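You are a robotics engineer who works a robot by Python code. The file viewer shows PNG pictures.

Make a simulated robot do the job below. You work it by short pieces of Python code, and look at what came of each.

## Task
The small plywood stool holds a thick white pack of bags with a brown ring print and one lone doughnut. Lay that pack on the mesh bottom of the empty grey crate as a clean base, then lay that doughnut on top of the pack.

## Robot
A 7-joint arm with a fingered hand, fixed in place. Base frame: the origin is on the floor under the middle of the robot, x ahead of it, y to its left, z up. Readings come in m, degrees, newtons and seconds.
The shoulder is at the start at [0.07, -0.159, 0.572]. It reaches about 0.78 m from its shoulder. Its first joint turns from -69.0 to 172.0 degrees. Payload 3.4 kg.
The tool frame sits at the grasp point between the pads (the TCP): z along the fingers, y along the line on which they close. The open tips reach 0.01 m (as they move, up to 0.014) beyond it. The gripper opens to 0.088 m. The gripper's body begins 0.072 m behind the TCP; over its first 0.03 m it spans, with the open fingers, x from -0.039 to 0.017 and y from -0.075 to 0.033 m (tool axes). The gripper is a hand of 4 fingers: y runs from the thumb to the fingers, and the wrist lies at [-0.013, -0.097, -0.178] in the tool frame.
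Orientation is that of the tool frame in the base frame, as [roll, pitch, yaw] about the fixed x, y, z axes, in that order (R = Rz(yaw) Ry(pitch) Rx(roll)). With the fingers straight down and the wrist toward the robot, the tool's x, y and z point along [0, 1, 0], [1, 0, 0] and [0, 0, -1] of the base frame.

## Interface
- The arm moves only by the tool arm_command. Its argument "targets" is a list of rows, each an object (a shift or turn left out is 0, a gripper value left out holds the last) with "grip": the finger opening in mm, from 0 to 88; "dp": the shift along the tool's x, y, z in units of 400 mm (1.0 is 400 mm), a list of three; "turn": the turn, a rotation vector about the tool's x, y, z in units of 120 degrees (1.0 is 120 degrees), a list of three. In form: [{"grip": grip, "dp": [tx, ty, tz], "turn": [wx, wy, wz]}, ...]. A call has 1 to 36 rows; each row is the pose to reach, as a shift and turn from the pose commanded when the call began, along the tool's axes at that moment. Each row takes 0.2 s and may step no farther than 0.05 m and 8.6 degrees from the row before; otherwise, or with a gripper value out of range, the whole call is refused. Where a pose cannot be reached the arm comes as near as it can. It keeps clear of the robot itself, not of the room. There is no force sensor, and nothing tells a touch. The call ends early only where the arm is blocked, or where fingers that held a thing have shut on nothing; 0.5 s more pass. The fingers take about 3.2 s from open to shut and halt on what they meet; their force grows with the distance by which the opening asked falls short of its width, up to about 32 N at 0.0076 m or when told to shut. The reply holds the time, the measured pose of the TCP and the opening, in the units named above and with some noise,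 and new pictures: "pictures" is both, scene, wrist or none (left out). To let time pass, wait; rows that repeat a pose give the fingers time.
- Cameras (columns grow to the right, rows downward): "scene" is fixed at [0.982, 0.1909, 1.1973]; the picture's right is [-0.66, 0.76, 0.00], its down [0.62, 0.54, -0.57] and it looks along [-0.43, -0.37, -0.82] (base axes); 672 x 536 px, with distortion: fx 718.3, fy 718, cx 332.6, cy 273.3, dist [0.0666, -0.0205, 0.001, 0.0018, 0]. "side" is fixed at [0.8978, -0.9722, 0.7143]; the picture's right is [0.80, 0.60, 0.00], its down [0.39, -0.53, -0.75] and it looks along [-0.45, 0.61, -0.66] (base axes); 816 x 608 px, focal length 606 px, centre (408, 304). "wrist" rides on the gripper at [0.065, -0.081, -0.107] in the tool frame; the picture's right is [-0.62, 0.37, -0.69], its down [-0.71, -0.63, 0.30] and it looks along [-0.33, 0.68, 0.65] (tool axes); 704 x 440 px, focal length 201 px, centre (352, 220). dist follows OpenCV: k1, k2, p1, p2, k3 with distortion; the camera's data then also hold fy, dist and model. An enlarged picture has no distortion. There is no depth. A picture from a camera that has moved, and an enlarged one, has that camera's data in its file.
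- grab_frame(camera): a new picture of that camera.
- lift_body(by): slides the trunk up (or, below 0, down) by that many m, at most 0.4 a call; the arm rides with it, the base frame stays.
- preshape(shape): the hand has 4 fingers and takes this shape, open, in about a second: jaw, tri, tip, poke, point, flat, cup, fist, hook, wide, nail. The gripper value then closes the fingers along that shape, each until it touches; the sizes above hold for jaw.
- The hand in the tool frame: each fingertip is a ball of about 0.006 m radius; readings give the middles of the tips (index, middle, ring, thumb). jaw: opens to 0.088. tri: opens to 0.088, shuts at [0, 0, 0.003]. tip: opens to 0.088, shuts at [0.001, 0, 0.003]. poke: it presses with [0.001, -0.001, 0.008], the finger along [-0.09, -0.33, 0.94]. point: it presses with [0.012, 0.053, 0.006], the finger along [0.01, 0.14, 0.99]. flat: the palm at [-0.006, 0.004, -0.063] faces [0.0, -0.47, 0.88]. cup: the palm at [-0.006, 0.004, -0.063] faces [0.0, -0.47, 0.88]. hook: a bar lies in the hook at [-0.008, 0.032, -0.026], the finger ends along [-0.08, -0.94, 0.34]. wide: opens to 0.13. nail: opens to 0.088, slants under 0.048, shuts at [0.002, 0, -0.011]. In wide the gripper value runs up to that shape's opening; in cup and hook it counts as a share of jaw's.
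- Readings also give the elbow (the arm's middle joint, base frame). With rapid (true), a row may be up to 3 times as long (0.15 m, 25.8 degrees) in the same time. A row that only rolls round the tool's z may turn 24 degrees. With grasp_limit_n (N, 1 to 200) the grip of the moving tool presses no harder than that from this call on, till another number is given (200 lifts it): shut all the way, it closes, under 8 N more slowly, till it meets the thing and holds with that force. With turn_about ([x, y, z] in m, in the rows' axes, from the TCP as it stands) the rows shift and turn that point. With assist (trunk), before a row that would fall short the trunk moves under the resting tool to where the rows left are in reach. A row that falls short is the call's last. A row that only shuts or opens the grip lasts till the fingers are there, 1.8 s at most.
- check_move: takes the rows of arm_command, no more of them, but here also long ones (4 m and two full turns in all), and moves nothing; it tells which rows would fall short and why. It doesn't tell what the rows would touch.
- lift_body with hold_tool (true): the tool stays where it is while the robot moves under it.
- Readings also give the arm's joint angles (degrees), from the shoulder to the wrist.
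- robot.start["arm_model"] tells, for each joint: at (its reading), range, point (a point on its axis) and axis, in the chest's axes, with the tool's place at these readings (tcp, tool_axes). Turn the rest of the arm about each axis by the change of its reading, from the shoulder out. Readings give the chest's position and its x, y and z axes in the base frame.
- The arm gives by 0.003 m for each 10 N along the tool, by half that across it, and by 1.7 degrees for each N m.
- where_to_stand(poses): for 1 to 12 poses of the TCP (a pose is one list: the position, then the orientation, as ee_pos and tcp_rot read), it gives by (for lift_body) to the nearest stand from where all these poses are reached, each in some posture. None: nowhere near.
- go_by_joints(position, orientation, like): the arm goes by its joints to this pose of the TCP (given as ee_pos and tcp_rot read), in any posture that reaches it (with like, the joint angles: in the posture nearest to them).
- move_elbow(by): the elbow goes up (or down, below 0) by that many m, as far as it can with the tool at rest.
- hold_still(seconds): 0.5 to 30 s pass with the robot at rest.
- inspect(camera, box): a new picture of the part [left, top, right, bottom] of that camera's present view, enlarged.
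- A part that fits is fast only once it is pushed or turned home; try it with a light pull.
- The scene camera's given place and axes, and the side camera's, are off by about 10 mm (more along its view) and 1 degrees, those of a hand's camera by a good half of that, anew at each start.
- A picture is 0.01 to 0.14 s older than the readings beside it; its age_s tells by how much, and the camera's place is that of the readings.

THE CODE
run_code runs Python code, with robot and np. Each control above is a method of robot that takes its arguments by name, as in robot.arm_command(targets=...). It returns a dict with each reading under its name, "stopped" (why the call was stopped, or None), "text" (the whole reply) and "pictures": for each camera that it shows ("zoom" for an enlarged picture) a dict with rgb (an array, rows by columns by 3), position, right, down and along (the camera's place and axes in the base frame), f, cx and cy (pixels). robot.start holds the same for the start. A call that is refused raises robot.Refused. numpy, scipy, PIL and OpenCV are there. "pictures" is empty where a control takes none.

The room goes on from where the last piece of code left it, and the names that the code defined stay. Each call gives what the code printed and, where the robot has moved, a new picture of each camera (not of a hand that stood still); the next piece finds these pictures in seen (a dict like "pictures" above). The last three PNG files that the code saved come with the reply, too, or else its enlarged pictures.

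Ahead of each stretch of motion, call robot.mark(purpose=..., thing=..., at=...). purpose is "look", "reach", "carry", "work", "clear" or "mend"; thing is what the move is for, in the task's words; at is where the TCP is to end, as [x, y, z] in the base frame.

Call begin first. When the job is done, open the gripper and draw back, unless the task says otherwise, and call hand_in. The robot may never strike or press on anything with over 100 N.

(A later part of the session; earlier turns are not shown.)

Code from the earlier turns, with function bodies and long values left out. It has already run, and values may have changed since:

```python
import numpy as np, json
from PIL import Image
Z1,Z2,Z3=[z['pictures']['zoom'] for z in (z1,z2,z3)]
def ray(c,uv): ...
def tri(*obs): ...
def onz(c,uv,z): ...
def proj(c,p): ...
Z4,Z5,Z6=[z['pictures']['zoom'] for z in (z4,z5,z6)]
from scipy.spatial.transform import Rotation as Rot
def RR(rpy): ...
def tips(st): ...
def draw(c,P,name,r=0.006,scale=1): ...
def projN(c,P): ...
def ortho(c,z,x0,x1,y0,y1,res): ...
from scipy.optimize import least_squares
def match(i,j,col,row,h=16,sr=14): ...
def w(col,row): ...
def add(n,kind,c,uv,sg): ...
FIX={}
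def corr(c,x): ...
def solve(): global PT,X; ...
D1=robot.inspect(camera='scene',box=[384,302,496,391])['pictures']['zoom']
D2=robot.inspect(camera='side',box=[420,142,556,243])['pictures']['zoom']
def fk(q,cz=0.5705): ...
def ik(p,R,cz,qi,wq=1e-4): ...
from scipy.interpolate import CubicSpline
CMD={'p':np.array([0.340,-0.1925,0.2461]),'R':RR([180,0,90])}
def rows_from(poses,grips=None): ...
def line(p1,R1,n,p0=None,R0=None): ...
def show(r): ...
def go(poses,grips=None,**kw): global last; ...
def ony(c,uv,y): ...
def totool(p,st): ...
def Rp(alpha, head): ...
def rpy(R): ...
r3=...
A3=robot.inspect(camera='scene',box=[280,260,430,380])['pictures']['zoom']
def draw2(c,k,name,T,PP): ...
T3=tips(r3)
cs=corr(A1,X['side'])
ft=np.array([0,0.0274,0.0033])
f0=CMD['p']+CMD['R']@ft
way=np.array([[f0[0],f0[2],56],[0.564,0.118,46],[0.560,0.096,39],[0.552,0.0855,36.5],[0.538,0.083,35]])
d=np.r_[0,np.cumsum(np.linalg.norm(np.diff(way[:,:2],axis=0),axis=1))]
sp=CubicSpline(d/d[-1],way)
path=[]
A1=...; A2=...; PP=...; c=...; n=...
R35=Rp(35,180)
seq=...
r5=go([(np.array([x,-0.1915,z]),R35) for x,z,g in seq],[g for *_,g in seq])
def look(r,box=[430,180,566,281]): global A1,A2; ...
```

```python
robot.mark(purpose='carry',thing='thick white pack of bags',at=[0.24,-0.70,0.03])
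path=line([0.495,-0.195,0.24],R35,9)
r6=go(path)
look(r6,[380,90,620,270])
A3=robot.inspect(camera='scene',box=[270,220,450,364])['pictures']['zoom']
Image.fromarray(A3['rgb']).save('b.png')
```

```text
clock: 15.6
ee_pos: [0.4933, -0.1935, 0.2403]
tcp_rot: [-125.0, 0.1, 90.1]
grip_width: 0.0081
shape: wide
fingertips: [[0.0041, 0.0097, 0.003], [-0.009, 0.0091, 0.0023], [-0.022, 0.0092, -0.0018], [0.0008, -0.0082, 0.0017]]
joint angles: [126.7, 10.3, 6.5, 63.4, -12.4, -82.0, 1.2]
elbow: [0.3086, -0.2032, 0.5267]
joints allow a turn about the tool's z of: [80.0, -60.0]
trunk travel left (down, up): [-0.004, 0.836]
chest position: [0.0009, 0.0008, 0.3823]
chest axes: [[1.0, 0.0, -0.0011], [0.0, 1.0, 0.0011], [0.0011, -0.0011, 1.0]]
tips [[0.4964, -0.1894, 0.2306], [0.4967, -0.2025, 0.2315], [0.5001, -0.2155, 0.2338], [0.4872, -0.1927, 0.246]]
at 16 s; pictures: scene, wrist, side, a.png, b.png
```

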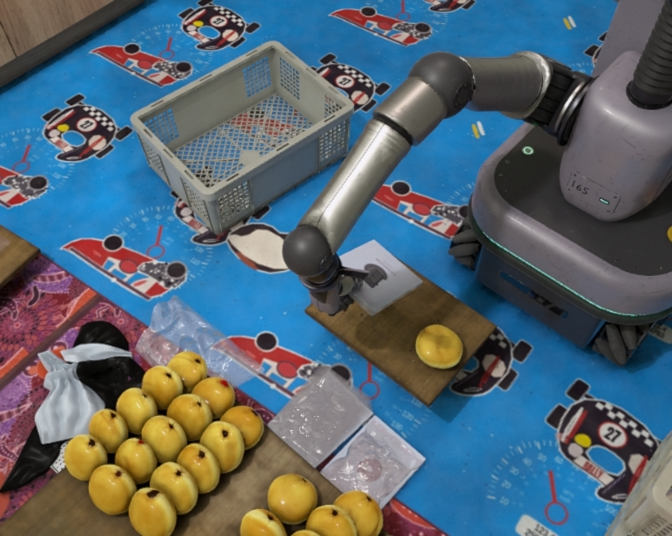

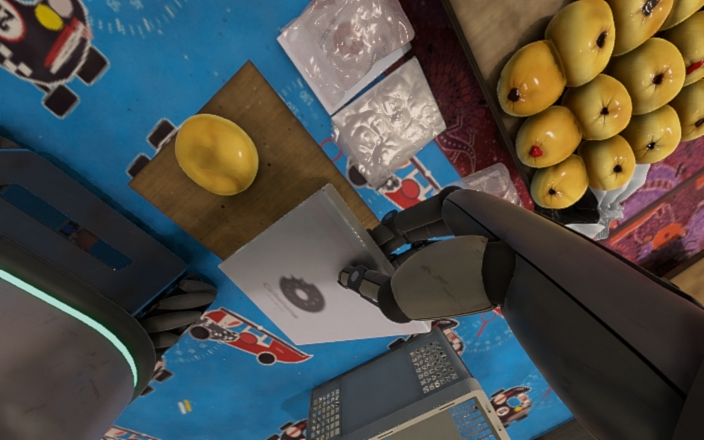

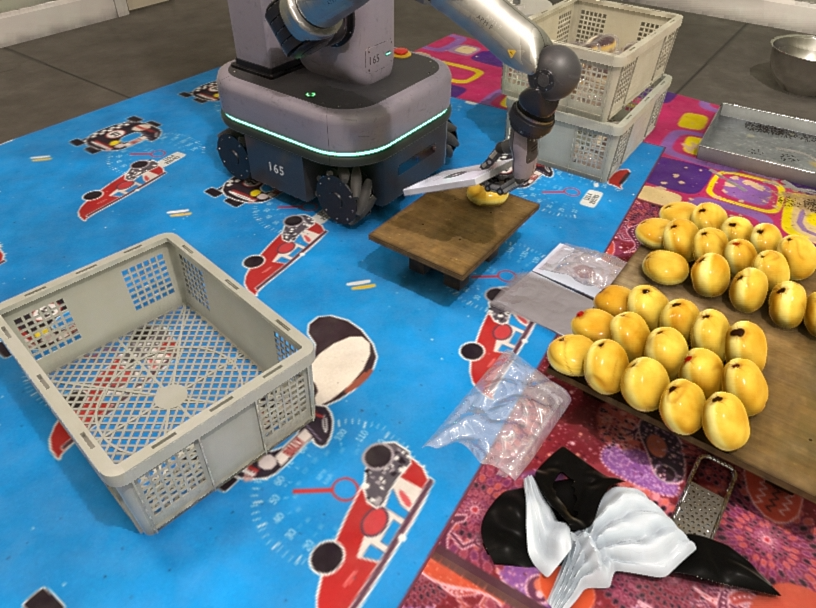

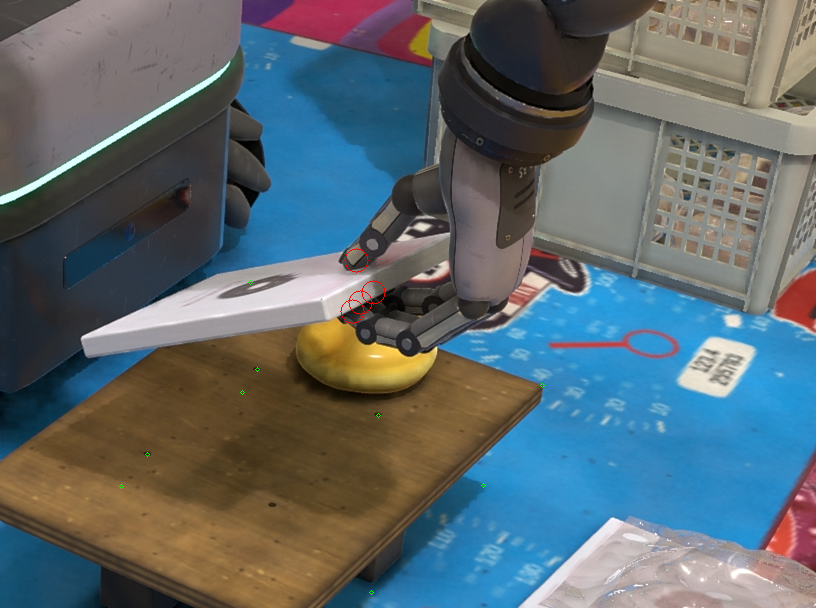

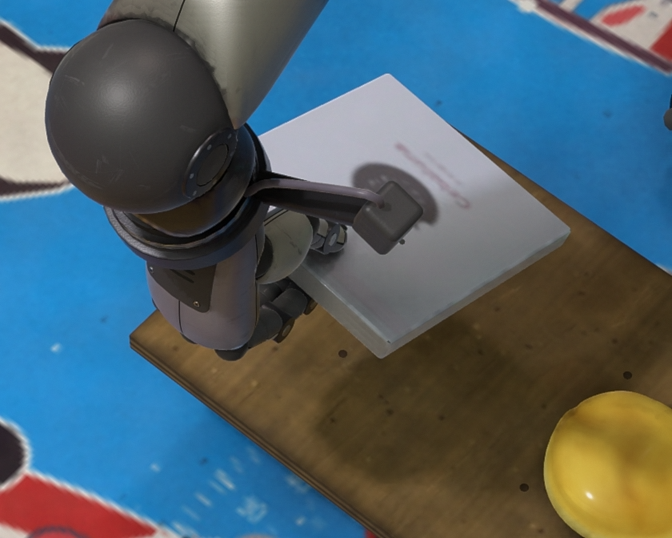

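```python
PK={'A':np.array([-.075,-.0575,.006]),'B':np.array([-.075,.0575,.006]),'C':np.array([.075,.0575,.006]),'D':np.array([.075,-.0575,.006])}
def packpose(obs,x0):
    def f(x):
        R=Rot.from_rotvec(x[3:]).as_matrix()
        return np.concatenate([(proj(corr(c,X[k]),x[:3]+R@PK[n])-uv)/sg for n,k,c,uv,sg in obs])
    o=least_squares(f,x0);print('res',o.fun.round(1));return o.x[:3],Rot.from_rotvec(o.x[3:]).as_matrix()
pp,pR=packpose([('A','side',A1,(83,336),2),('B','side',A1,(218,273),2),('D','side',A1,(323,299),2),('A','scene',A3,(388,73),2),('B','scene',A3,(569,229),2),('C','scene',A3,(388,342),2),('A','wrist',A2,(296,344),1),('B','wrist',A2,(219,266),1),('C','wrist',A2,(326,187),1.5)],np.array([.45,-.195,.2,0,-.6,0]))
print(pp,rpy(pR))
Rt=RR(r6['tcp_rot']);pt=Rt.T@(pp-r6['ee_pos']);pRt=Rt.T@pR
CORN=np.array([pt+pRt@np.array([a*.076,b*.0585,c*.006]) for a in(-1,1) for b in(-1,1) for c in(-1,1)]);print(CORN)
CC=np.mean([PT[n] for n in PT if n.startswith(('crm','crp'))],0);ea=(PT['crpy3']-PT['crpy1']+PT['crmy1']-PT['crmy3']);ea[2]=0;ea/=np.linalg.norm(ea);eb=np.array([-ea[1],ea[0],0]);HD=np.degrees(np.arctan2(ea[1],ea[0]));CC[2]=0;print(CC,HD)
def cr2b(a,b,z): return CC+a*ea+b*eb+np.array([0,0,z])
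def b2cr(p): return np.array([(p-CC)@ea,(p-CC)@eb,p[2]])
s5=corr(Z5,X['side']);s4=corr(Z4,X['scene'])
print('inner rim',b2cr(onz(s5,(320,37),.1457)),b2cr(onz(s5,(574,243),.1457)),b2cr(onz(s5,(218,464),.1457)))
print('inner bottom',b2cr(onz(s5,(355,160),.004)),b2cr(onz(s4,(416,158),.004)))
tgt=cr2b(-0.025,0.0,0.24)
way=np.array([[*CMD['p'],180],[0.47,-0.35,0.275,135],[0.41,-0.50,0.29,85],[0.32,-0.63,0.29,35],[tgt[0],tgt[1],0.27,HD]])
sp=CubicSpline(np.linspace(0,1,len(way)),way)
n=32
def trap(n,k):
    v=np.minimum(1,np.minimum(np.arange(n)+.5,n-np.arange(n)-.5)/k);v=np.sin(v*np.pi/2)**2*0.9+0.1*v;return np.cumsum(v)/v.sum()
path=[];q=np.array(r6['joint angles'])
for t in trap(n,6):
    v=sp(t);v[3]=180+(HD-180)*t;R=Rp(35,v[3]);path.append((v[:3],R));q,e=ik(v[:3],R,0.3823,q);J=fk(q,0.3823)[2]
    print(v.round(3),q.round(0),round(e,4),'wrist',J[5].round(2),'low',(v[:3]+CORN@R.T)[:,2].min().round(3))
print(robot.check_move(targets=rows_from(path))['text'])
```

```text
res [-0.1  0.3  0.7  0.7  0.7  0.1 -0.5  0.3 -0.1  0.7 -0.4  0.9  0.1  1.2
 -1.4 -0.2 -0.7  1.9]
[ 0.4454 -0.1986  0.2146] [ -7.1843 -26.4271  -0.4599]
[[-0.063  -0.0194  0.1295]
 [-0.0615 -0.0311  0.1277]
 [ 0.053  -0.0044  0.1306]
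 [ 0.0546 -0.0162  0.1288]
 [-0.0644  0.0033 -0.0208]
 [-0.0629 -0.0085 -0.0226]
 [ 0.0516  0.0182 -0.0197]
 [ 0.0531  0.0065 -0.0215]]
[ 0.2607 -0.6978  0.    ] -8.602927371803673
inner rim [-0.17    0.128   0.1457] [0.1796 0.1275 0.1457] [ 0.1773 -0.1287  0.1457]
inner bottom [-0.174   0.1277  0.004 ] [-0.1786 -0.1318  0.004 ]
[  0.495  -0.196   0.24  179.828] [126.  11.   6.  63. -12. -82.   1.] 0.0 wrist [ 0.58 -0.21  0.42] low 0.169
[  0.495  -0.199   0.241 178.691] [127.  11.   6.  63. -12. -82.   1.] 0.0 wrist [ 0.58 -0.21  0.42] low 0.17
[  0.494  -0.208   0.244 175.969] [127.  12.   5.  63. -12. -83.   3.] 0.0 wrist [ 0.58 -0.23  0.43] low 0.173
[  0.493  -0.223   0.248 171.437] [128.  14.   4.  62. -11. -83.   4.] 0.0 wrist [ 0.58 -0.25  0.43] low 0.177
[  0.491  -0.243   0.253 165.32 ] [128.  17.   2.  62. -10. -84.   7.] 0.0 wrist [ 0.57 -0.28  0.43] low 0.182
[  0.488  -0.267   0.259 158.238] [129.  19.  -1.  61.  -9. -85.  10.] 0.0 wrist [ 0.57 -0.31  0.44] low 0.188
[  0.484  -0.291   0.264 150.984] [130.  22.  -3.  60.  -8. -86.  13.] 0.0 wrist [ 0.56 -0.35  0.45] low 0.193
[  0.479  -0.314   0.269 143.73 ] [132.  25.  -6.  59.  -7. -86.  16.] 0.0 wrist [ 0.54 -0.38  0.45] low 0.198
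[  0.473  -0.338   0.273 136.476] [133.  28.  -9.  58.  -6. -87.  20.] 0.0 wrist [ 0.53 -0.41  0.45] low 0.202
[  0.467  -0.362   0.277 129.222] [134.  31. -11.  57.  -5. -87.  23.] 0.0 wrist [ 0.51 -0.44  0.46] low 0.205
[  0.459  -0.385   0.28  121.968] [135.  33. -14.  56.  -4. -88.  26.] 0.0 wrist [ 0.5  -0.47  0.46] low 0.209
[  0.451  -0.409   0.283 114.714] [137.  36. -17.  55.  -3. -88.  30.] 0.0 wrist [ 0.48 -0.5   0.46] low 0.211
[  0.442  -0.432   0.285 107.46 ] [138.  39. -20.  54.  -3. -88.  33.] 0.0 wrist [ 0.46 -0.52  0.47] low 0.214
[  0.432  -0.455   0.287 100.206] [140.  41. -23.  52.  -2. -88.  37.] 0.0 wrist [ 0.44 -0.55  0.47] low 0.216
[ 0.422 -0.478  0.289 92.952] [141.  44. -26.  51.  -1. -88.  41.] 0.0 wrist [ 0.41 -0.57  0.47] low 0.217
[ 0.41  -0.5    0.29  85.699] [143.  46. -29.  50.   0. -88.  44.] 0.0 wrist [ 0.39 -0.59  0.47] low 0.219
[ 0.398 -0.522  0.291 78.445] [145.  48. -32.  48.   1. -88.  48.] 0.0 wrist [ 0.37 -0.61  0.47] low 0.22
[ 0.384 -0.544  0.292 71.191] [147.  50. -35.  47.   2. -88.  52.] 0.0 wrist [ 0.34 -0.63  0.47] low 0.22
[ 0.371 -0.565  0.292 63.937] [150.  52. -39.  46.   3. -87.  56.] 0.0 wrist [ 0.32 -0.64  0.47] low 0.221
[ 0.356 -0.585  0.292 56.683] [152.  54. -43.  45.   4. -87.  60.] 0.0 wrist [ 0.3  -0.65  0.47] low 0.221
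[ 0.342 -0.604  0.292 49.429] [155.  55. -47.  44.   5. -86.  64.] 0.0 wrist [ 0.27 -0.66  0.47] low 0.22
[ 0.327 -0.622  0.291 42.175] [157.  56. -51.  44.   6. -85.  69.] 0.0 wrist [ 0.25 -0.67  0.47] low 0.219
[ 0.313 -0.638  0.289 34.921] [160.  56. -55.  44.   8. -83.  73.] 0.0 wrist [ 0.23 -0.68  0.47] low 0.218
[ 0.298 -0.653  0.287 27.667] [163.  57. -59.  45.   9. -81.  77.] 0.0 wrist [ 0.21 -0.68  0.47] low 0.216
[ 0.285 -0.665  0.285 20.413] [165.  56. -64.  47.  11. -78.  82.] 0.0 wrist [ 0.2  -0.68  0.47] low 0.214
[ 0.271 -0.676  0.282 13.159] [167.  55. -68.  50.  13. -75.  86.] 0.0 wrist [ 0.18 -0.68  0.46] low 0.211
[ 0.259 -0.684  0.279  6.077] [168.  54. -71.  53.  15. -71.  90.] 0.0 wrist [ 0.17 -0.68  0.46] low 0.208
[ 0.249 -0.69   0.275 -0.04 ] [169.  52. -74.  57.  17. -68.  94.] 0.0 wrist [ 0.16 -0.68  0.46] low 0.204
[ 0.242 -0.692  0.273 -4.572] [169.  51. -75.  59.  18. -65.  97.] 0.0 wrist [ 0.15 -0.67  0.45] low 0.201
[ 0.238 -0.694  0.271 -7.294] [169.  50. -76.  61.  19. -64.  98.] 0.0 wrist [ 0.15 -0.67  0.45] low 0.2
[ 0.236 -0.694  0.27  -8.431] [169.  50. -76.  62.  19. -63.  99.] 0.0 wrist [ 0.15 -0.67  0.45] low 0.199
[ 0.236 -0.694  0.27  -8.603] [169.  50. -76.  62.  19. -63.  99.] 0.0 wrist [ 0.15 -0.67  0.45] low 0.199
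would fall short: row 28 (row 28: the arm is stretched; short by 0.009 m and 329.0 degrees; another posture of the arm reaches the last pose; with assist the robot looks for a place from which the rows are in reach)
fingertips at the last pose, as now bent (base frame): [[0.232, -0.697, 0.26], [0.233, -0.684, 0.261], [0.233, -0.671, 0.263], [0.241, -0.695, 0.275]]
at 16 s; pictures: scene, wrist, side
```

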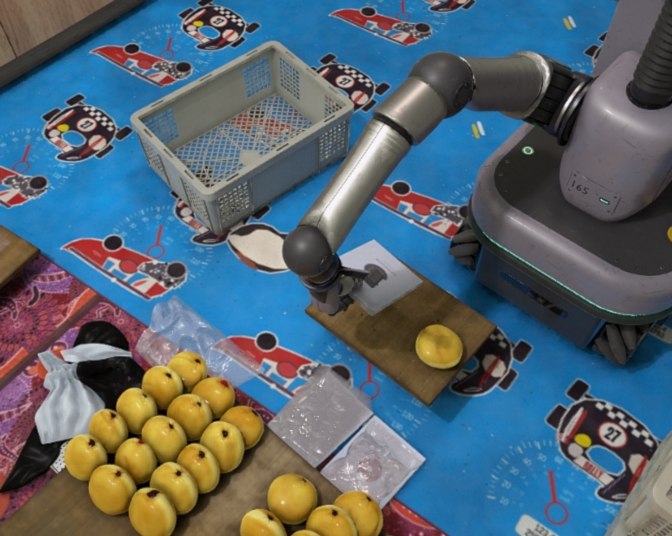

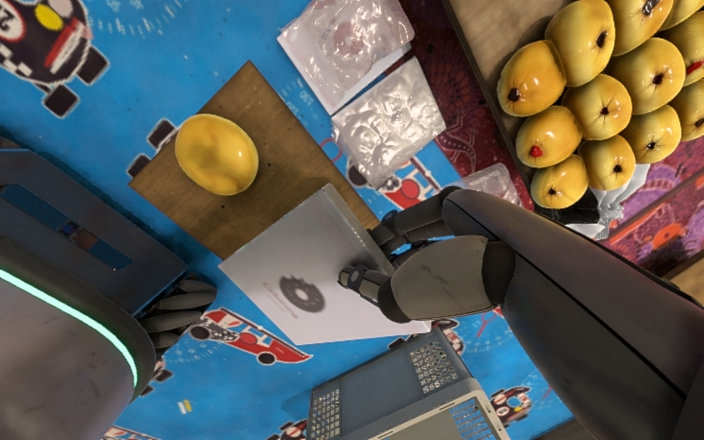

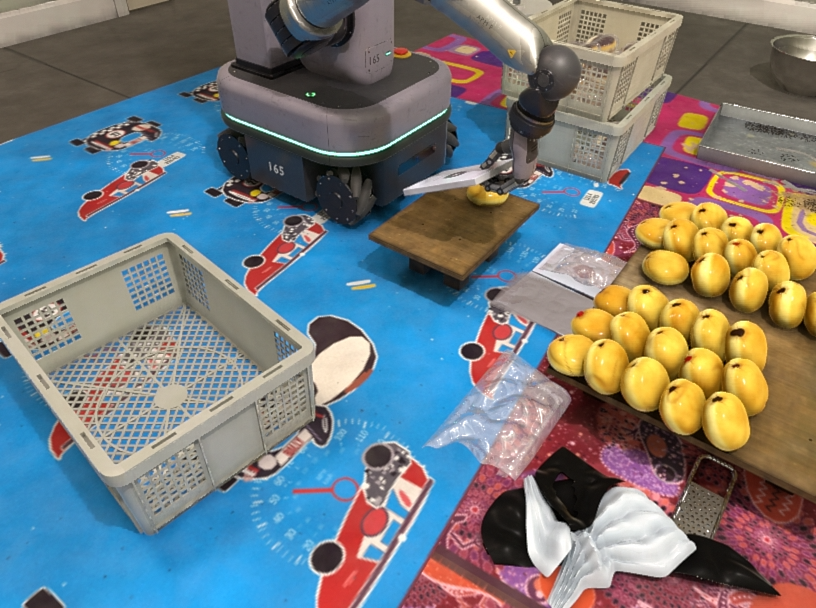

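```python
def rows_from(poses,grips=None):
    out=[];prev=np.zeros(3)
    for i,(p,R) in enumerate(poses):
        v=np.degrees(Rot.from_matrix(CMD['R'].T@R).as_rotvec());nv=np.linalg.norm(v)
        if nv>1e-6:
            v2=v*(nv-360)/nv
            if np.linalg.norm(v2-prev)<np.linalg.norm(v-prev): v=v2
        prev=v
        r={'dp':(CMD['R'].T@(np.array(p)-CMD['p'])/0.4).tolist(),'turn':(v/120).tolist()}
        if grips is not None and grips[i] is not None: r['grip']=float(grips[i])
        out.append(r)
    return out
tgt=cr2b(-0.025,0.005,0.245)
way=np.array([[*CMD['p']],[0.46,-0.345,0.262],[0.395,-0.485,0.275],[0.315,-0.615,0.274],[*tgt]])
sp=CubicSpline(np.linspace(0,1,len(way)),way)
path=[(sp(t),Rp(35,180+(HD-180)*t)) for t in trap(29,5)]
ck=path+[(cr2b(-0.025,0.005,0.16),Rp(35,HD)),(cr2b(-0.025,0.005,0.07),Rp(35,HD)),(cr2b(-0.04,0.005,0.028),Rp(40,HD)),(cr2b(-0.07,0.005,0.028),Rp(55,HD)),(cr2b(-0.05,0.005,0.2),Rp(70,HD))]
c=robot.check_move(targets=rows_from(ck));print(c['text'])
print([round((p+CORN@R.T)[:,2].min(),3) for p,R in path])
if 'every row is in reach' in c['text']:
    r7=go(path)
    A1=robot.inspect(camera='side',box=[0,100,400,400])['pictures']['zoom']
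    A3=robot.inspect(camera='scene',box=[125,10,365,202])['pictures']['zoom']
    A2=robot.grab_frame(camera='wrist')['pictures']['wrist']
    CW=np.array(r7['ee_pos'])+CORN@RR(r7['tcp_rot']).T
    PP=list(CW)+[PT[n] for n in PT if n.startswith('cr')]
    for c,k,n in((A1,'side','a.png'),(A2,'wrist','b.png'),(A3,'scene','c.png')): draw2(c,k,n,tips(r7),PP)
```

```text
every row is in reach
fingertips at the last pose, as now bent (base frame): [[0.202, -0.687, 0.194], [0.205, -0.675, 0.195], [0.206, -0.662, 0.198], [0.219, -0.687, 0.201]]
[np.float64(0.169), np.float64(0.17), np.float64(0.172), np.float64(0.175), np.float64(0.179), np.float64(0.182), np.float64(0.186), np.float64(0.189), np.float64(0.192), np.float64(0.195), np.float64(0.197), np.float64(0.2), np.float64(0.201), np.float64(0.203), np.float64(0.204), np.float64(0.205), np.float64(0.206), np.float64(0.206), np.float64(0.205), np.float64(0.204), np.float64(0.202), np.float64(0.199), np.float64(0.195), np.float64(0.19), np.float64(0.185), np.float64(0.179), np.float64(0.176), np.float64(0.174), np.float64(0.174)]
clock: 21.9
ee_pos: [0.2342, -0.6878, 0.2442]
tcp_rot: [-125.1, 0.1, -98.5]
grip_width: 0.0081
shape: wide
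fingertips: [[0.005, 0.0081, 0.002], [-0.0084, 0.0092, 0.0013], [-0.0232, 0.0105, 0.0005], [0.0006, -0.0096, 0.0023]]
joint angles: [151.8, 47.9, -80.4, 65.9, 42.9, -64.9, 86.9]
elbow: [0.1544, -0.3866, 0.5252]
joints allow a turn about the tool's z of: [40.0, -40.0]
trunk travel left (down, up): [-0.004, 0.836]
chest position: [-0.0, -0.0014, 0.3814]
chest axes: [[1.0, 0.0, 0.0], [0.0, 1.0, 0.0025], [0.0, -0.0025, 1.0]]
tips [[0.2305, -0.6923, 0.2364], [0.2313, -0.6789, 0.2359], [0.2321, -0.664, 0.2354], [0.2414, -0.6895, 0.2507]]
at 22 s; pictures: scene, wrist, side, a.png, b.png, c.png
```

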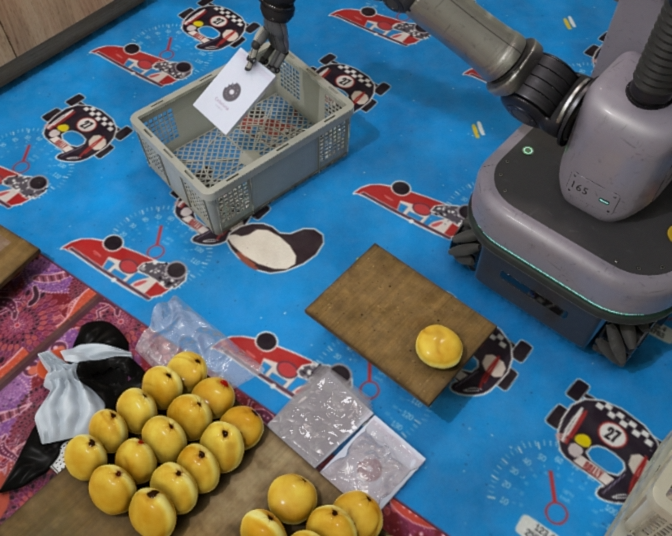

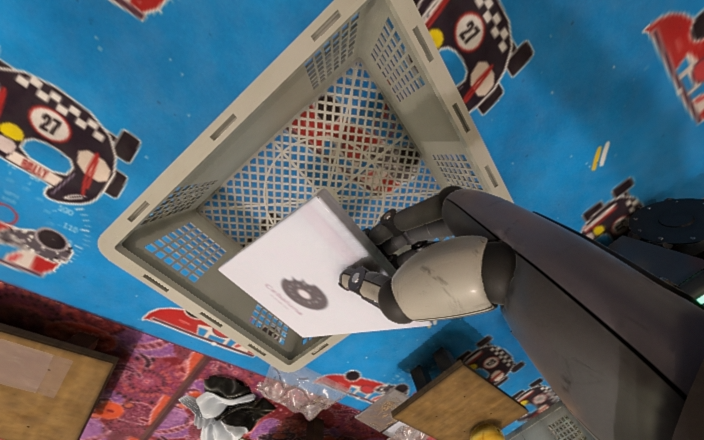

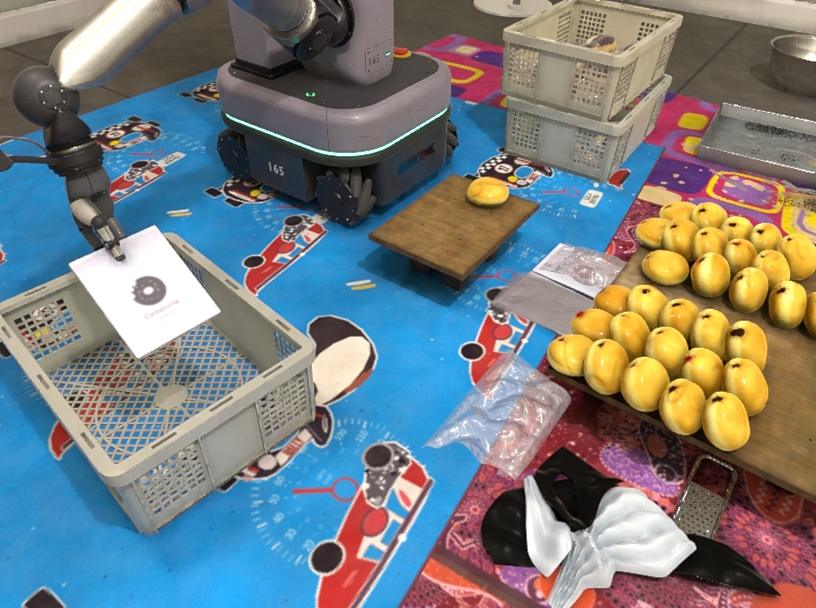

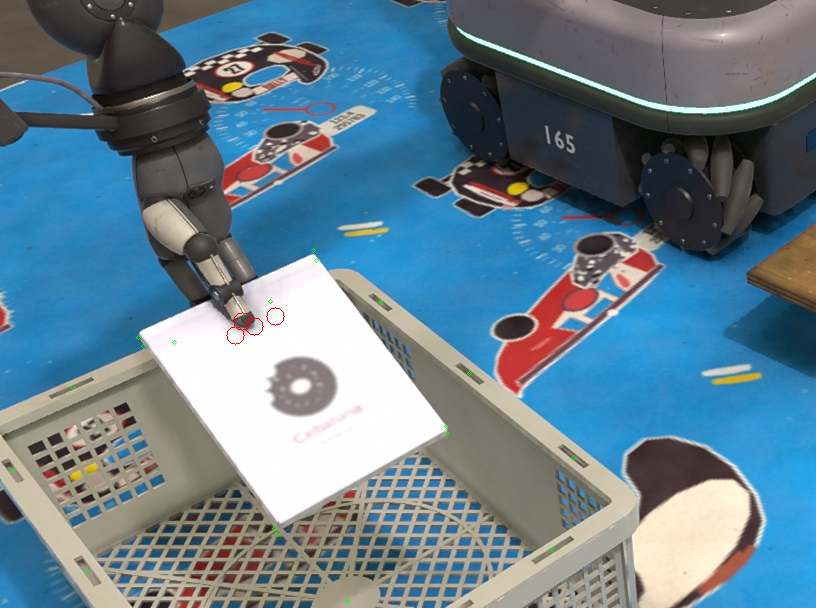

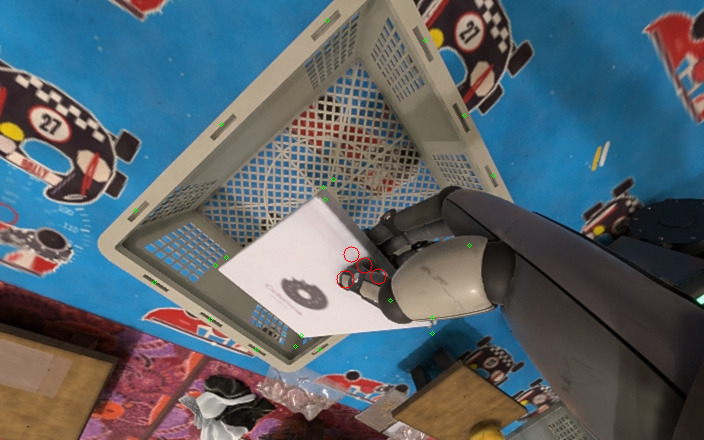

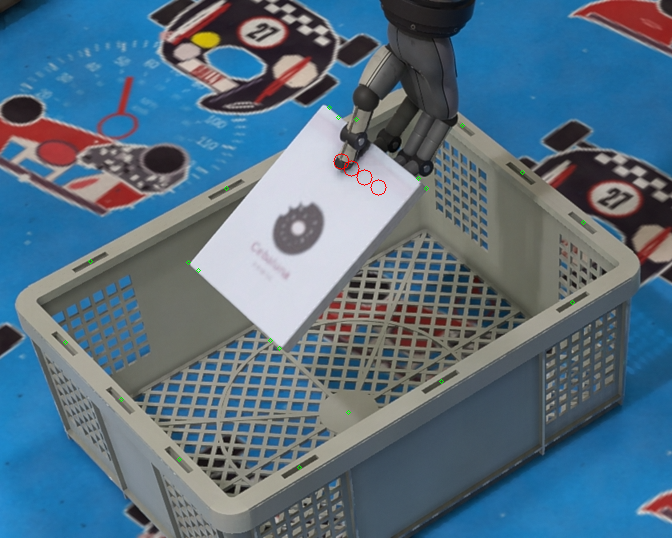

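```python
for n,uv in {'my2':(223.5,127),'my3':(327,26),'my1':(137,211),'mx1':(423,43),'mx2':(462,118),'mx3':(490,177),'px3':(156,283),'px2':(210,319),'px1':(257,350)}.items(): add('cr'+n,'wrist',A2,uv,1.5)
FIX['tip7']=tips(r7)[3];add('tip7','side',A1,(244,319),3);add('tip7','scene',A3,(344,161),3)
add('botcorner','scene',A3,(426,229),3);add('botcorner','wrist',A2,(360,58),2)
solve()
Rt=RR(r7['tcp_rot'])
pp,pR=packpose([('A','side',A1,(447,427),2),('B','side',A1,(279,524),2),('D','side',A1,(313,255),2),('C','side',A1,(140,331),2),('A','scene',A3,(283,347),2),('B','scene',A3,(193,265),2),('C','scene',A3,(326,106),2),('D','scene',A3,(418,183),2),('A','wrist',A2,(305,338),1),('B','wrist',A2,(220,268),1),('C','wrist',A2,(319,194),2)],np.r_[r7['ee_pos']+Rt@pt,Rot.from_matrix(Rt@pRt).as_rotvec()])
print(pp,rpy(pR))
pt=Rt.T@(pp-r7['ee_pos']);pRt=Rt.T@pR
CORN=np.array([pt+pRt@np.array([a*.076,b*.0585,c*.006]) for a in(-1,1) for b in(-1,1) for c in(-1,1)]);print(CORN)
print(np.array([b2cr(p) for p in r7['ee_pos']+CORN@Rt.T]),b2cr(np.array(r7['ee_pos'])))
```

```text
res tip0_2 wrist [-8.092   2.0752]
  res tip3_3 wrist [ 5.0929 -1.5073]
scene [ 0.0004 -0.0007 -0.011 ] [-0.6424 -0.4184  0.0096]
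side [-0.004   0.003  -0.0049] [ 0.1239  0.9879 -0.0838]
wrist [-0.0055 -0.002   0.0132] [ 0.3372 -0.1594  0.1495]
rms 0.46385342550810743
packA(-x,-y) [ 0.3961 -0.2523  0.1123]
packB(-x,+y) [ 0.3963 -0.1373  0.1121]
packC(+x,+y) [ 0.5462 -0.138   0.1123]
packD(+x,-y) [ 0.5461 -0.2529  0.1121]
stool(-x,-y) [ 0.3205 -0.2884  0.1   ]
stool(-x,+y) [ 0.3213 -0.0105  0.1   ]
stool(+x,+y) [ 0.5193 -0.0115  0.1002]
stool(+x,-y) [ 0.5194 -0.2897  0.0997]
screw1 [ 0.3797 -0.205   0.1006]
screw2 [ 0.3801 -0.095   0.1005]
screw3 [ 0.4598 -0.095   0.1004]
crmx1 [ 0.067  -0.7438  0.145 ]
crmx2 [ 0.0773 -0.6695  0.145 ]
crmx3 [ 0.0898 -0.5953  0.1451]
crpy1 [ 0.1594 -0.5446  0.1452]
crpy2 [ 0.2819 -0.5627  0.145 ]
crpy3 [ 0.4069 -0.5817  0.145 ]
crpx1 [ 0.4565 -0.6505  0.1452]
crpx2 [ 0.4453 -0.725   0.145 ]
crpx3 [ 0.4337 -0.7985  0.145 ]
crmy1 [ 0.3654 -0.8499  0.1451]
crmy2 [ 0.2415 -0.8313  0.145 ]
crmy3 [ 0.1177 -0.8121  0.1449]
crdisk [ 0.2622 -0.6969  0.0038]
botcorner [ 0.0667 -0.7963  0.0059]
floor 0.001904364331324167
res [-0.2  0.2  0.4 -0.2 -0.1 -0.7  0.1  1.3 -0.1 -0.5 -0.1 -0.1 -0.1 -0.2
  1.8 -0.8 -1.4 -0.8  0.3  0.2 -0.   1. ]
[ 0.2814 -0.6874  0.2157] [ -3.0226 -28.6337 172.4579]
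[[-0.0671 -0.0085  0.1297]
 [-0.0666 -0.0204  0.1283]
 [ 0.0498 -0.0036  0.1318]
 [ 0.0503 -0.0155  0.1305]
 [-0.065   0.0086 -0.0214]
 [-0.0645 -0.0033 -0.0227]
 [ 0.0519  0.0135 -0.0192]
 [ 0.0524  0.0016 -0.0205]]
[[ 0.0831  0.0733  0.1767]
 [ 0.0889  0.0728  0.1872]
 [ 0.0823 -0.0435  0.1713]
 [ 0.0881 -0.044   0.1818]
 [-0.0502  0.0709  0.2495]
 [-0.0445  0.0704  0.26  ]
 [-0.051  -0.046   0.2441]
 [-0.0453 -0.0465  0.2546]] [-0.0277  0.0059  0.2442]
at 22 s; pictures: none, as the robot has not moved
```

```python
R0=Rp(35,HD);path=[];gr=[]
zs=[0.241,0.231,0.215,0.194,0.171,0.148,0.127,0.109,0.095,0.084,0.076]
for z in zs:
    t=(0.245-z)/(0.245-0.076);path.append((cr2b(-0.025,0.005-0.008*t,z),R0));gr.append(None)
for z,al,g in [(0.069,35,None),(0.062,35,None),(0.055,35.3,None),(0.049,36,15),(0.043,37,18),(0.038,38,22),(0.034,39,26),(0.032,39.7,26),(0.0315,40,26)]:
    a=0.085-np.sqrt(0.1309**2-(z-0.005)**2);path.append((cr2b(a,-0.003,z),Rp(al,HD)));gr.append(g)
c=robot.check_move(targets=rows_from(path,gr));print(c['text'])
if 'every row is in reach' in c['text']:
    robot.mark(purpose='carry',thing='thick white pack of bags',at=path[-1][0].round(3).tolist())
    r8=go(path,gr)
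    A1=robot.inspect(camera='side',box=[30,270,290,465])['pictures']['zoom']
    A3=robot.inspect(camera='scene',box=[175,80,315,192])['pictures']['zoom']
    A2=robot.inspect(camera='wrist',box=[130,150,500,400])['pictures']['zoom']
```

```text
every row is in reach
fingertips at the last pose, as now bent (base frame): [[0.212, -0.698, 0.023], [0.213, -0.684, 0.024], [0.215, -0.67, 0.023], [0.224, -0.695, 0.037]]
clock: 26.5
ee_pos: [0.217, -0.6942, 0.0317]
tcp_rot: [-129.7, 0.0, -98.8]
grip_width: 0.0262
shape: wide
fingertips: [[0.0045, 0.0208, 0.0044], [-0.0085, 0.0181, 0.0036], [-0.0236, 0.0201, 0.0004], [0.0006, -0.0205, 0.0024]]
joint angles: [126.6, 75.4, -43.1, 51.1, 27.9, -46.4, 90.4]
elbow: [0.1242, -0.4349, 0.3985]
joints allow a turn about the tool's z of: [10.0, -30.0]
trunk travel left (down, up): [-0.004, 0.836]
chest position: [-0.0001, -0.0014, 0.3814]
chest axes: [[1.0, 0.0, 0.0002], [0.0, 1.0, 0.0025], [-0.0002, -0.0025, 1.0]]
tips [[0.2065, -0.6971, 0.0129], [0.2096, -0.6845, 0.0155], [0.2082, -0.669, 0.016], [0.2317, -0.6971, 0.0459]]
at 27 s; pictures: scene, wrist, side, 073_zoom.png, 074_zoom.png, 075_zoom.png
```

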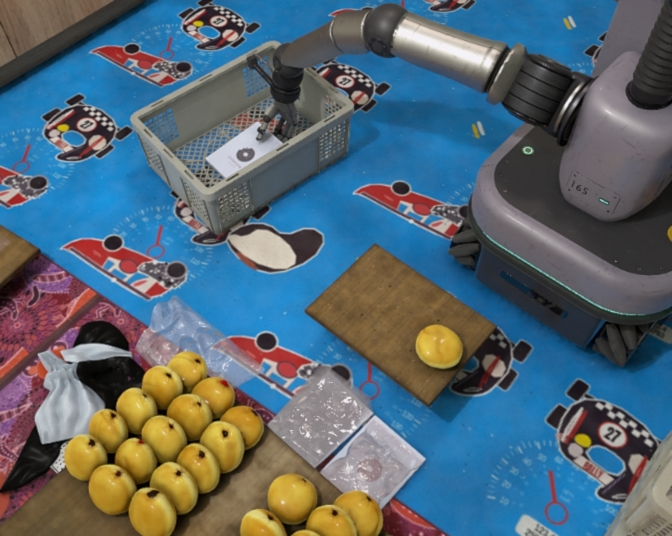

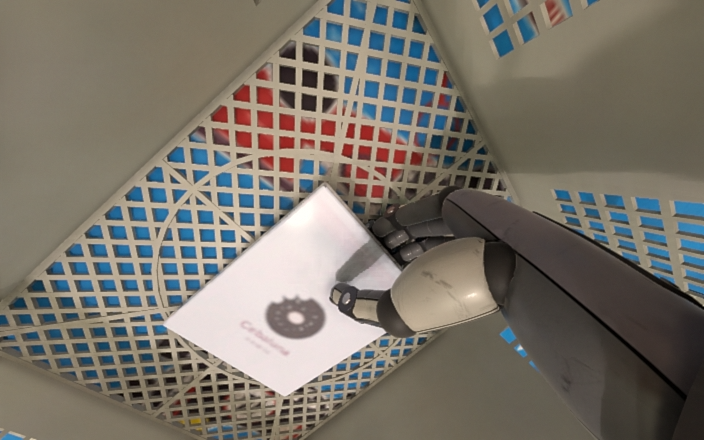

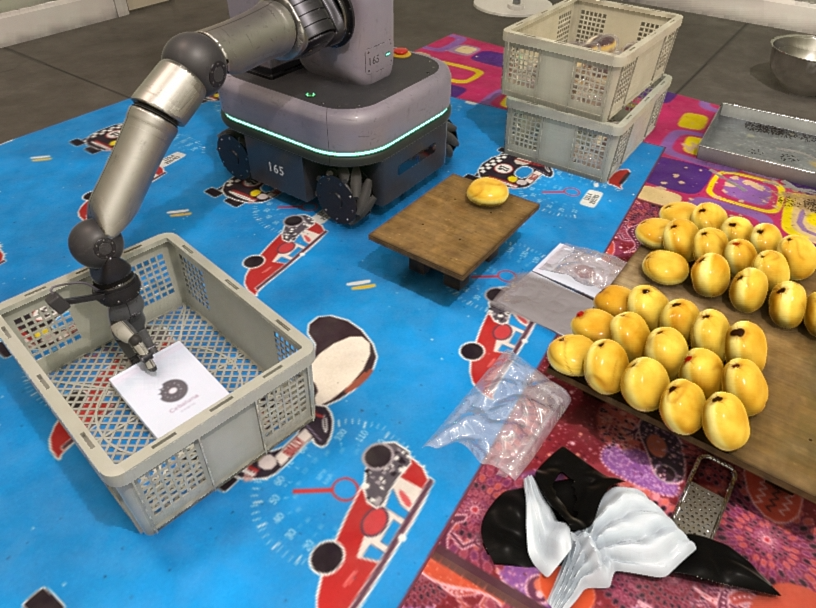

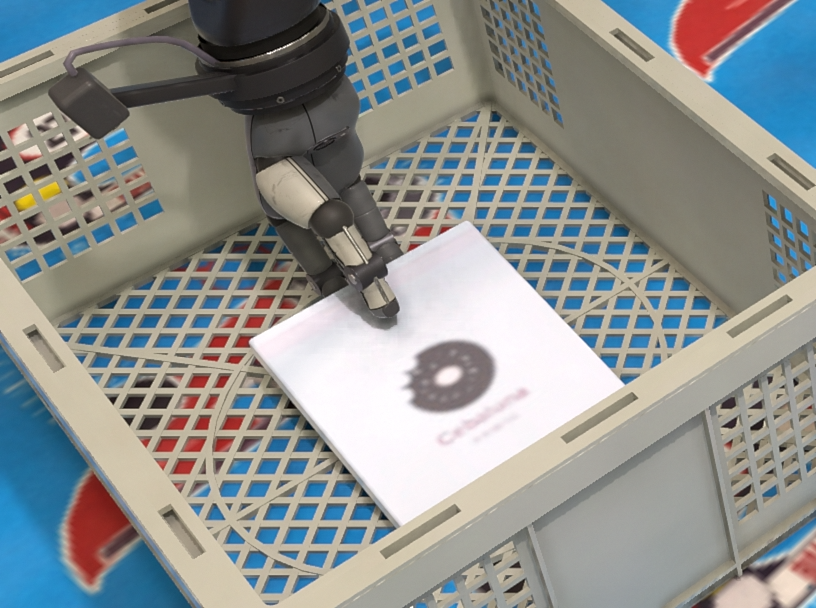

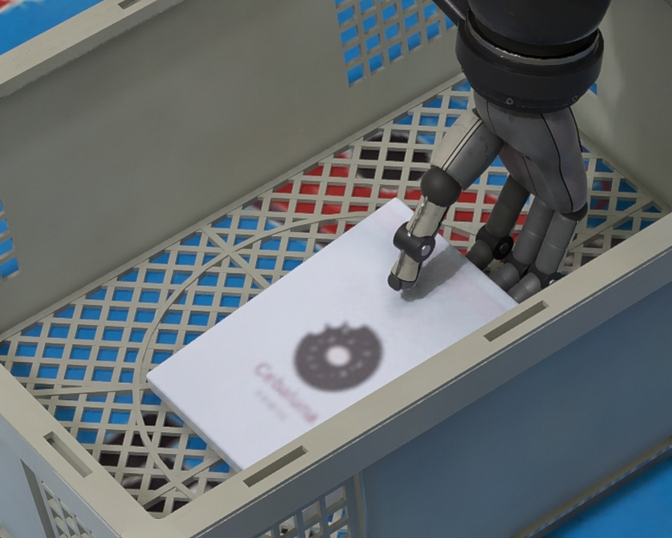

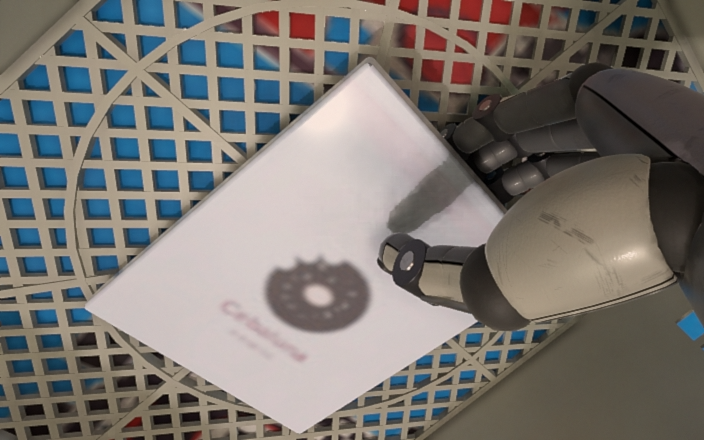

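```python
pp,pR=packpose([('D','side',A1,(468,221),2),('C','side',A1,(251,340),2),('B','scene',A3,(148,374),2),('C','scene',A3,(397,198),2),('A','wrist',A2,(300,431),1.5),('B','wrist',A2,(87,309),1.5),('C','wrist',A2,(369,66),2)],np.r_[cr2b(0.01,0,0.02),Rot.from_euler('xyz',[0,-7,172],degrees=True).as_rotvec()])
print(b2cr(pp),rpy(pR),[b2cr(pp+pR@PK[k]) for k in 'ABCD'],[b2cr(t) for t in tips(r8)])
def ftip(g): return np.array([0,g/2000+0.006,0.003])
f0=b2cr(CMD['p']+CMD['R']@ftip(26));print(f0)
n=14;path=[];gr=[]
for i in range(1,n+1):
    u=i/n;g=min(26+4.5*i,80);al=40+22*(0.5-0.5*np.cos(np.pi*min(1,u*1.2)));R=Rp(al,HD)
    a=f0[0]-0.042*(0.5-0.5*np.cos(np.pi*u**1.3));p=cr2b(a,f0[1],f0[2]+0.0005)-R@ftip(g)
    path.append((p,R));gr.append(g)
    print(round(a,3),round(al),g,b2cr(p),'thumb',b2cr(p+R@np.array([0,-g/2000-.006,.002])),'wrist',b2cr(p+R@np.array([-.013,-.097,-.178])))
c=robot.check_move(targets=rows_from(path,gr));print(c['text'])
if 'every row is in reach' in c['text']:
    robot.mark(purpose='clear',thing='thick white pack of bags',at=path[-1][0].round(3).tolist())
    r9=go(path,gr)
    A1=robot.inspect(camera='side',box=[30,270,290,465])['pictures']['zoom']
    A3=robot.inspect(camera='scene',box=[175,80,315,192])['pictures']['zoom']
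    A2=robot.inspect(camera='wrist',box=[130,190,500,440])['pictures']['zoom']
```

```text
res [ 0.8 -0.3  0.6 -0.1 -2.4 -0.  -1.7 -0.2  1.3  0.2 -0.1 -0.5  1.3 -0.9]
[0.0091 0.0043 0.0201] [  0.2932  -6.5434 171.9886] [array([0.0837, 0.0626, 0.0172]), array([ 0.0849, -0.0524,  0.0178]), array([-0.0641, -0.054 ,  0.0349]), array([-0.0653,  0.061 ,  0.0343])] [array([-0.0537, -0.0075,  0.0129]), array([-0.0525,  0.0055,  0.0155]), array([-0.0562,  0.0207,  0.016 ]), array([-0.0288, -0.0036,  0.0459])]
[-0.0531 -0.003   0.015 ]
-0.053 40 30.5 [-0.0417 -0.003   0.0336] thumb [-0.0264 -0.003   0.0485] wrist [-0.1144  0.01    0.2229]
-0.054 42 35.0 [-0.0404 -0.003   0.0351] thumb [-0.0233 -0.003   0.0514] wrist [-0.1093  0.01    0.2258]
-0.055 43 39.5 [-0.0395 -0.003   0.0363] thumb [-0.0203 -0.003   0.0536] wrist [-0.1021  0.01    0.2291]
-0.057 46 44.0 [-0.039  -0.003   0.0372] thumb [-0.0175 -0.003   0.0553] wrist [-0.0936  0.01    0.2324]
-0.06 49 48.5 [-0.0391 -0.003   0.0378] thumb [-0.0152 -0.003   0.0563] wrist [-0.0843  0.01    0.2354]
-0.064 51 53.0 [-0.04   -0.003   0.0381] thumb [-0.0133 -0.003   0.0568] wrist [-0.0749  0.01    0.2378]
-0.068 54 57.5 [-0.0415 -0.003   0.0382] thumb [-0.0121 -0.003   0.0568] wrist [-0.0662  0.01    0.2394]
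-0.073 57 62.0 [-0.0436 -0.003   0.0382] thumb [-0.0114 -0.003   0.0566] wrist [-0.059   0.01    0.2403]
-0.078 59 66.5 [-0.046  -0.003   0.0381] thumb [-0.0113 -0.003   0.0565] wrist [-0.0536  0.01    0.2407]
-0.083 61 71.0 [-0.0486 -0.003   0.0383] thumb [-0.0113 -0.003   0.0567] wrist [-0.0504  0.01    0.241 ]
-0.088 62 75.5 [-0.0509 -0.003   0.0388] thumb [-0.0114 -0.003   0.0577] wrist [-0.0494  0.01    0.2415]
-0.092 62 80.0 [-0.0526 -0.003   0.0398] thumb [-0.011  -0.003   0.0596] wrist [-0.0505  0.01    0.2425]
-0.094 62 80 [-0.055  -0.003   0.0398] thumb [-0.0135 -0.003   0.0596] wrist [-0.0529  0.01    0.2425]
-0.095 62 80 [-0.0559 -0.003   0.0398] thumb [-0.0143 -0.003   0.0596] wrist [-0.0538  0.01    0.2425]
every row is in reach
fingertips at the last pose, as now bent (base frame): [[0.188, -0.694, 0.027], [0.192, -0.681, 0.028], [0.191, -0.666, 0.031], [0.223, -0.694, 0.047]]
clock: 29.7
ee_pos: [0.2048, -0.6914, 0.0394]
tcp_rot: [-152.0, 0.3, -98.7]
grip_width: 0.0797
shape: wide
fingertips: [[0.0052, 0.0454, 0.0028], [-0.0089, 0.0463, 0.0026], [-0.0228, 0.0453, 0.0001], [-0.0006, -0.0471, 0.0024]]
joint angles: [102.4, 66.6, -33.6, 40.8, 16.6, -60.2, 109.8]
elbow: [0.1686, -0.4219, 0.3805]
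joints allow a turn about the tool's z of: [10.0, -180.0]
trunk travel left (down, up): [-0.004, 0.836]
chest position: [-0.0, -0.0014, 0.3814]
chest axes: [[1.0, 0.0, 0.0], [0.0, 1.0, 0.0023], [0.0, -0.0023, 1.0]]
tips [[0.1657, -0.6906, 0.0156], [0.167, -0.6765, 0.0154], [0.1688, -0.6627, 0.0182], [0.2471, -0.6974, 0.0594]]
at 30 s; pictures: scene, wrist, side, 079_zoom.png, 080_zoom.png, 081_zoom.png
```

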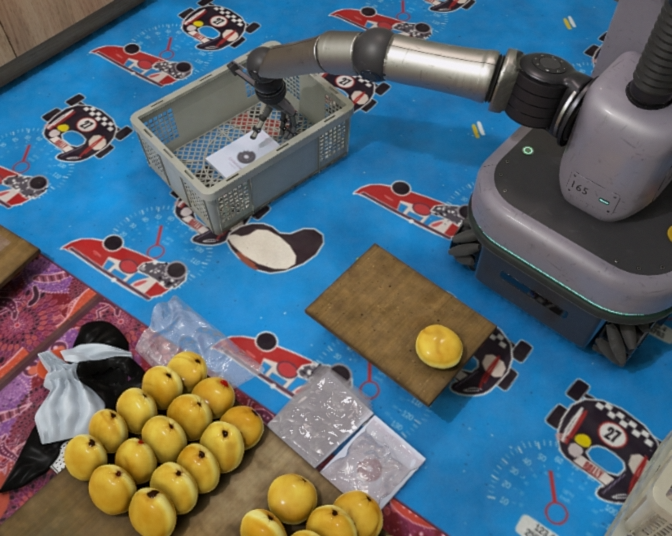

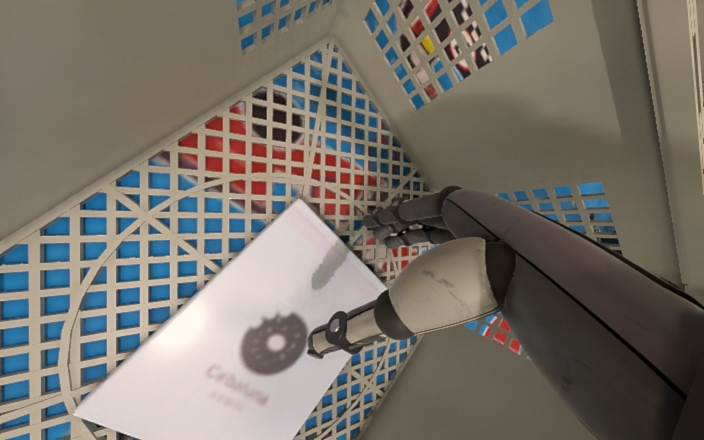

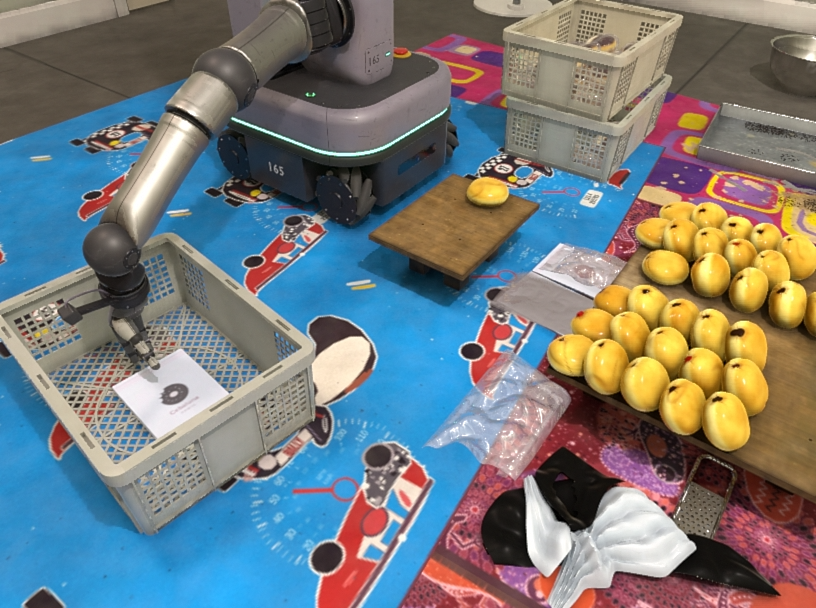

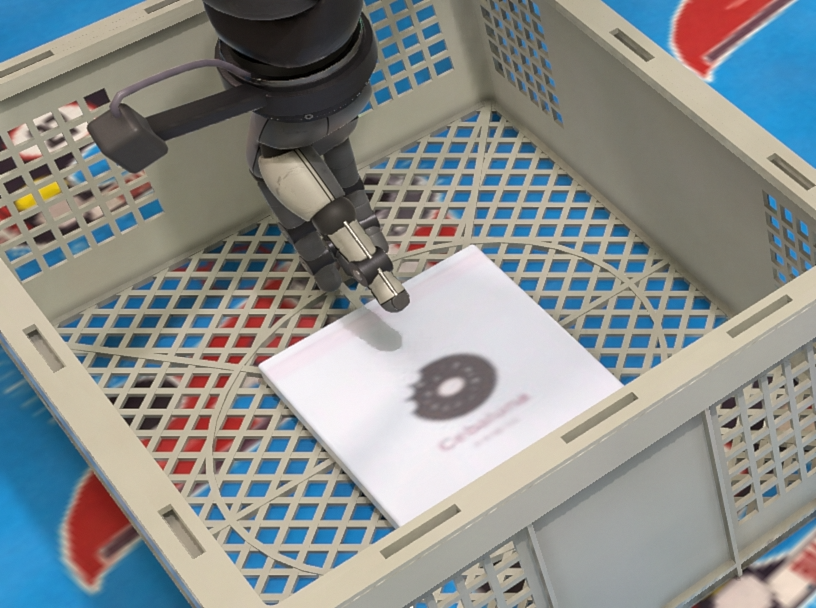

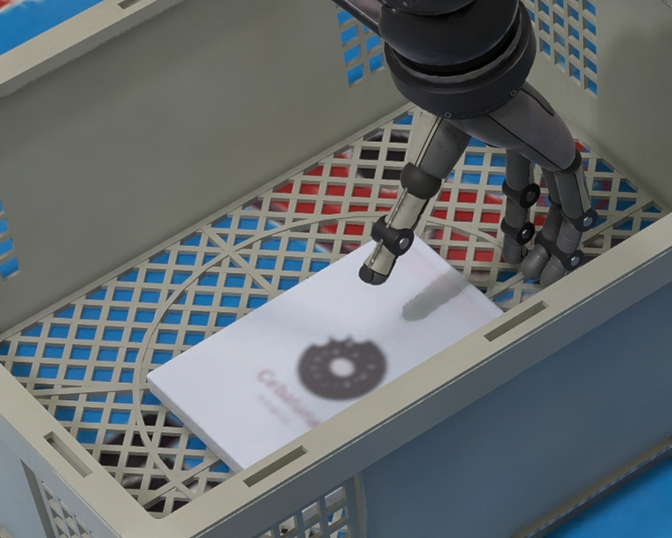

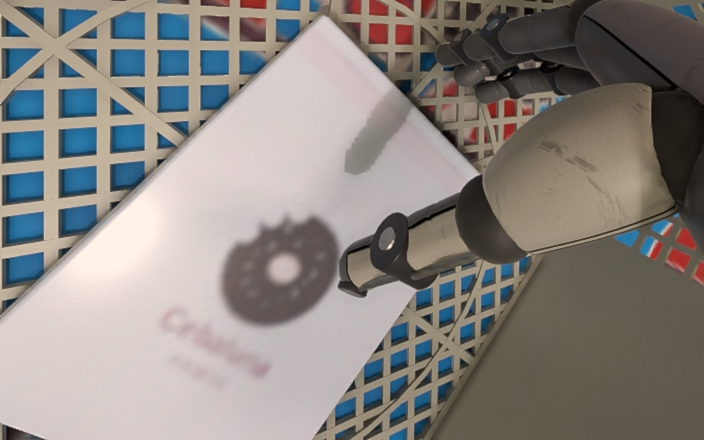

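```python
W=seen['wrist']
pp,pR=packpose([('D','side',A1,(476,245),2),('C','side',A1,(260,365),2),('B','scene',A3,(149,374),2),('B','wrist',W,(75,413),1.5),('C','wrist',A2,(324,17),2)],np.r_[cr2b(0.01,0,0.01),Rot.from_euler('xyz',[0,0,172],degrees=True).as_rotvec()])
print(pp,b2cr(pp),rpy(pR));PACK=pp.copy()
outl=[('scene',D1,[(320,138),(272,146),(231,170),(203,211),(191,262),(199,311),(232,355),(283,387),(350,401),(410,388),(447,360),(467,315),(471,270),(456,225),(418,183),(368,150)]),
('side',D2,[(400,212),(352,219),(312,243),(288,277),(281,310),(294,343),(330,370),(375,383),(422,387),(470,379),(511,351),(531,310),(524,270),(496,241),(450,220)]),
('wrist',Z3,[(205,39),(172,49),(154,75),(153,105),(170,138),(200,166),(235,185),(270,187),(300,175),(317,148),(317,115),(300,85),(272,61),(238,44)])]
rays=[ray(corr(c,X[k]),uv) for k,c,L in outl for uv in L]
def sdf(x,P):
    c=np.array([x[0],x[1],0.1001+x[4]]);Q=(P-c)@Rot.from_euler('z',x[5]).as_matrix()
    r=np.hypot(Q[:,0]/x[2],Q[:,1]/x[3]);return ((r**x[6]+np.abs(Q[:,2]/x[4])**x[6])**(1/x[6])-1)
def f(x):
    out=[]
    for o,d in rays:
        t0=(np.array([x[0],x[1],.12])-o)@d;out.append(sdf(x,o+np.outer(t0+np.linspace(-.05,.05,401),d)).min())
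    return np.array(out)
o=least_squares(f,[0.43,-0.055,0.04,0.037,0.02,0.5,2.5],x_scale=[.01]*5+[1,1]);DN=o.x;print(DN,np.degrees(DN[5]),np.abs(o.fun).max(),o.fun.std())
Image.fromarray(np.hstack([ortho(corr(c,X[k]),0.12,0.36,0.50,-0.13,0.01,0.0004) for k,c,L in outl])).save('a.png')
```

```text
res [-0.8  0.2  0.7  0.6 -2.2  0.7  0.3  0.4  2.  -1.2]
[ 0.2696 -0.6954  0.0097] [0.0084 0.0037 0.0097] [ -0.0111   0.2834 172.222 ]
[ 0.4297 -0.0589  0.0405  0.0382  0.0176  1.3995  2.6881] 80.1854946052435 0.040120656106550245 0.014066206703292535
at 30 s; pictures: a.png
```

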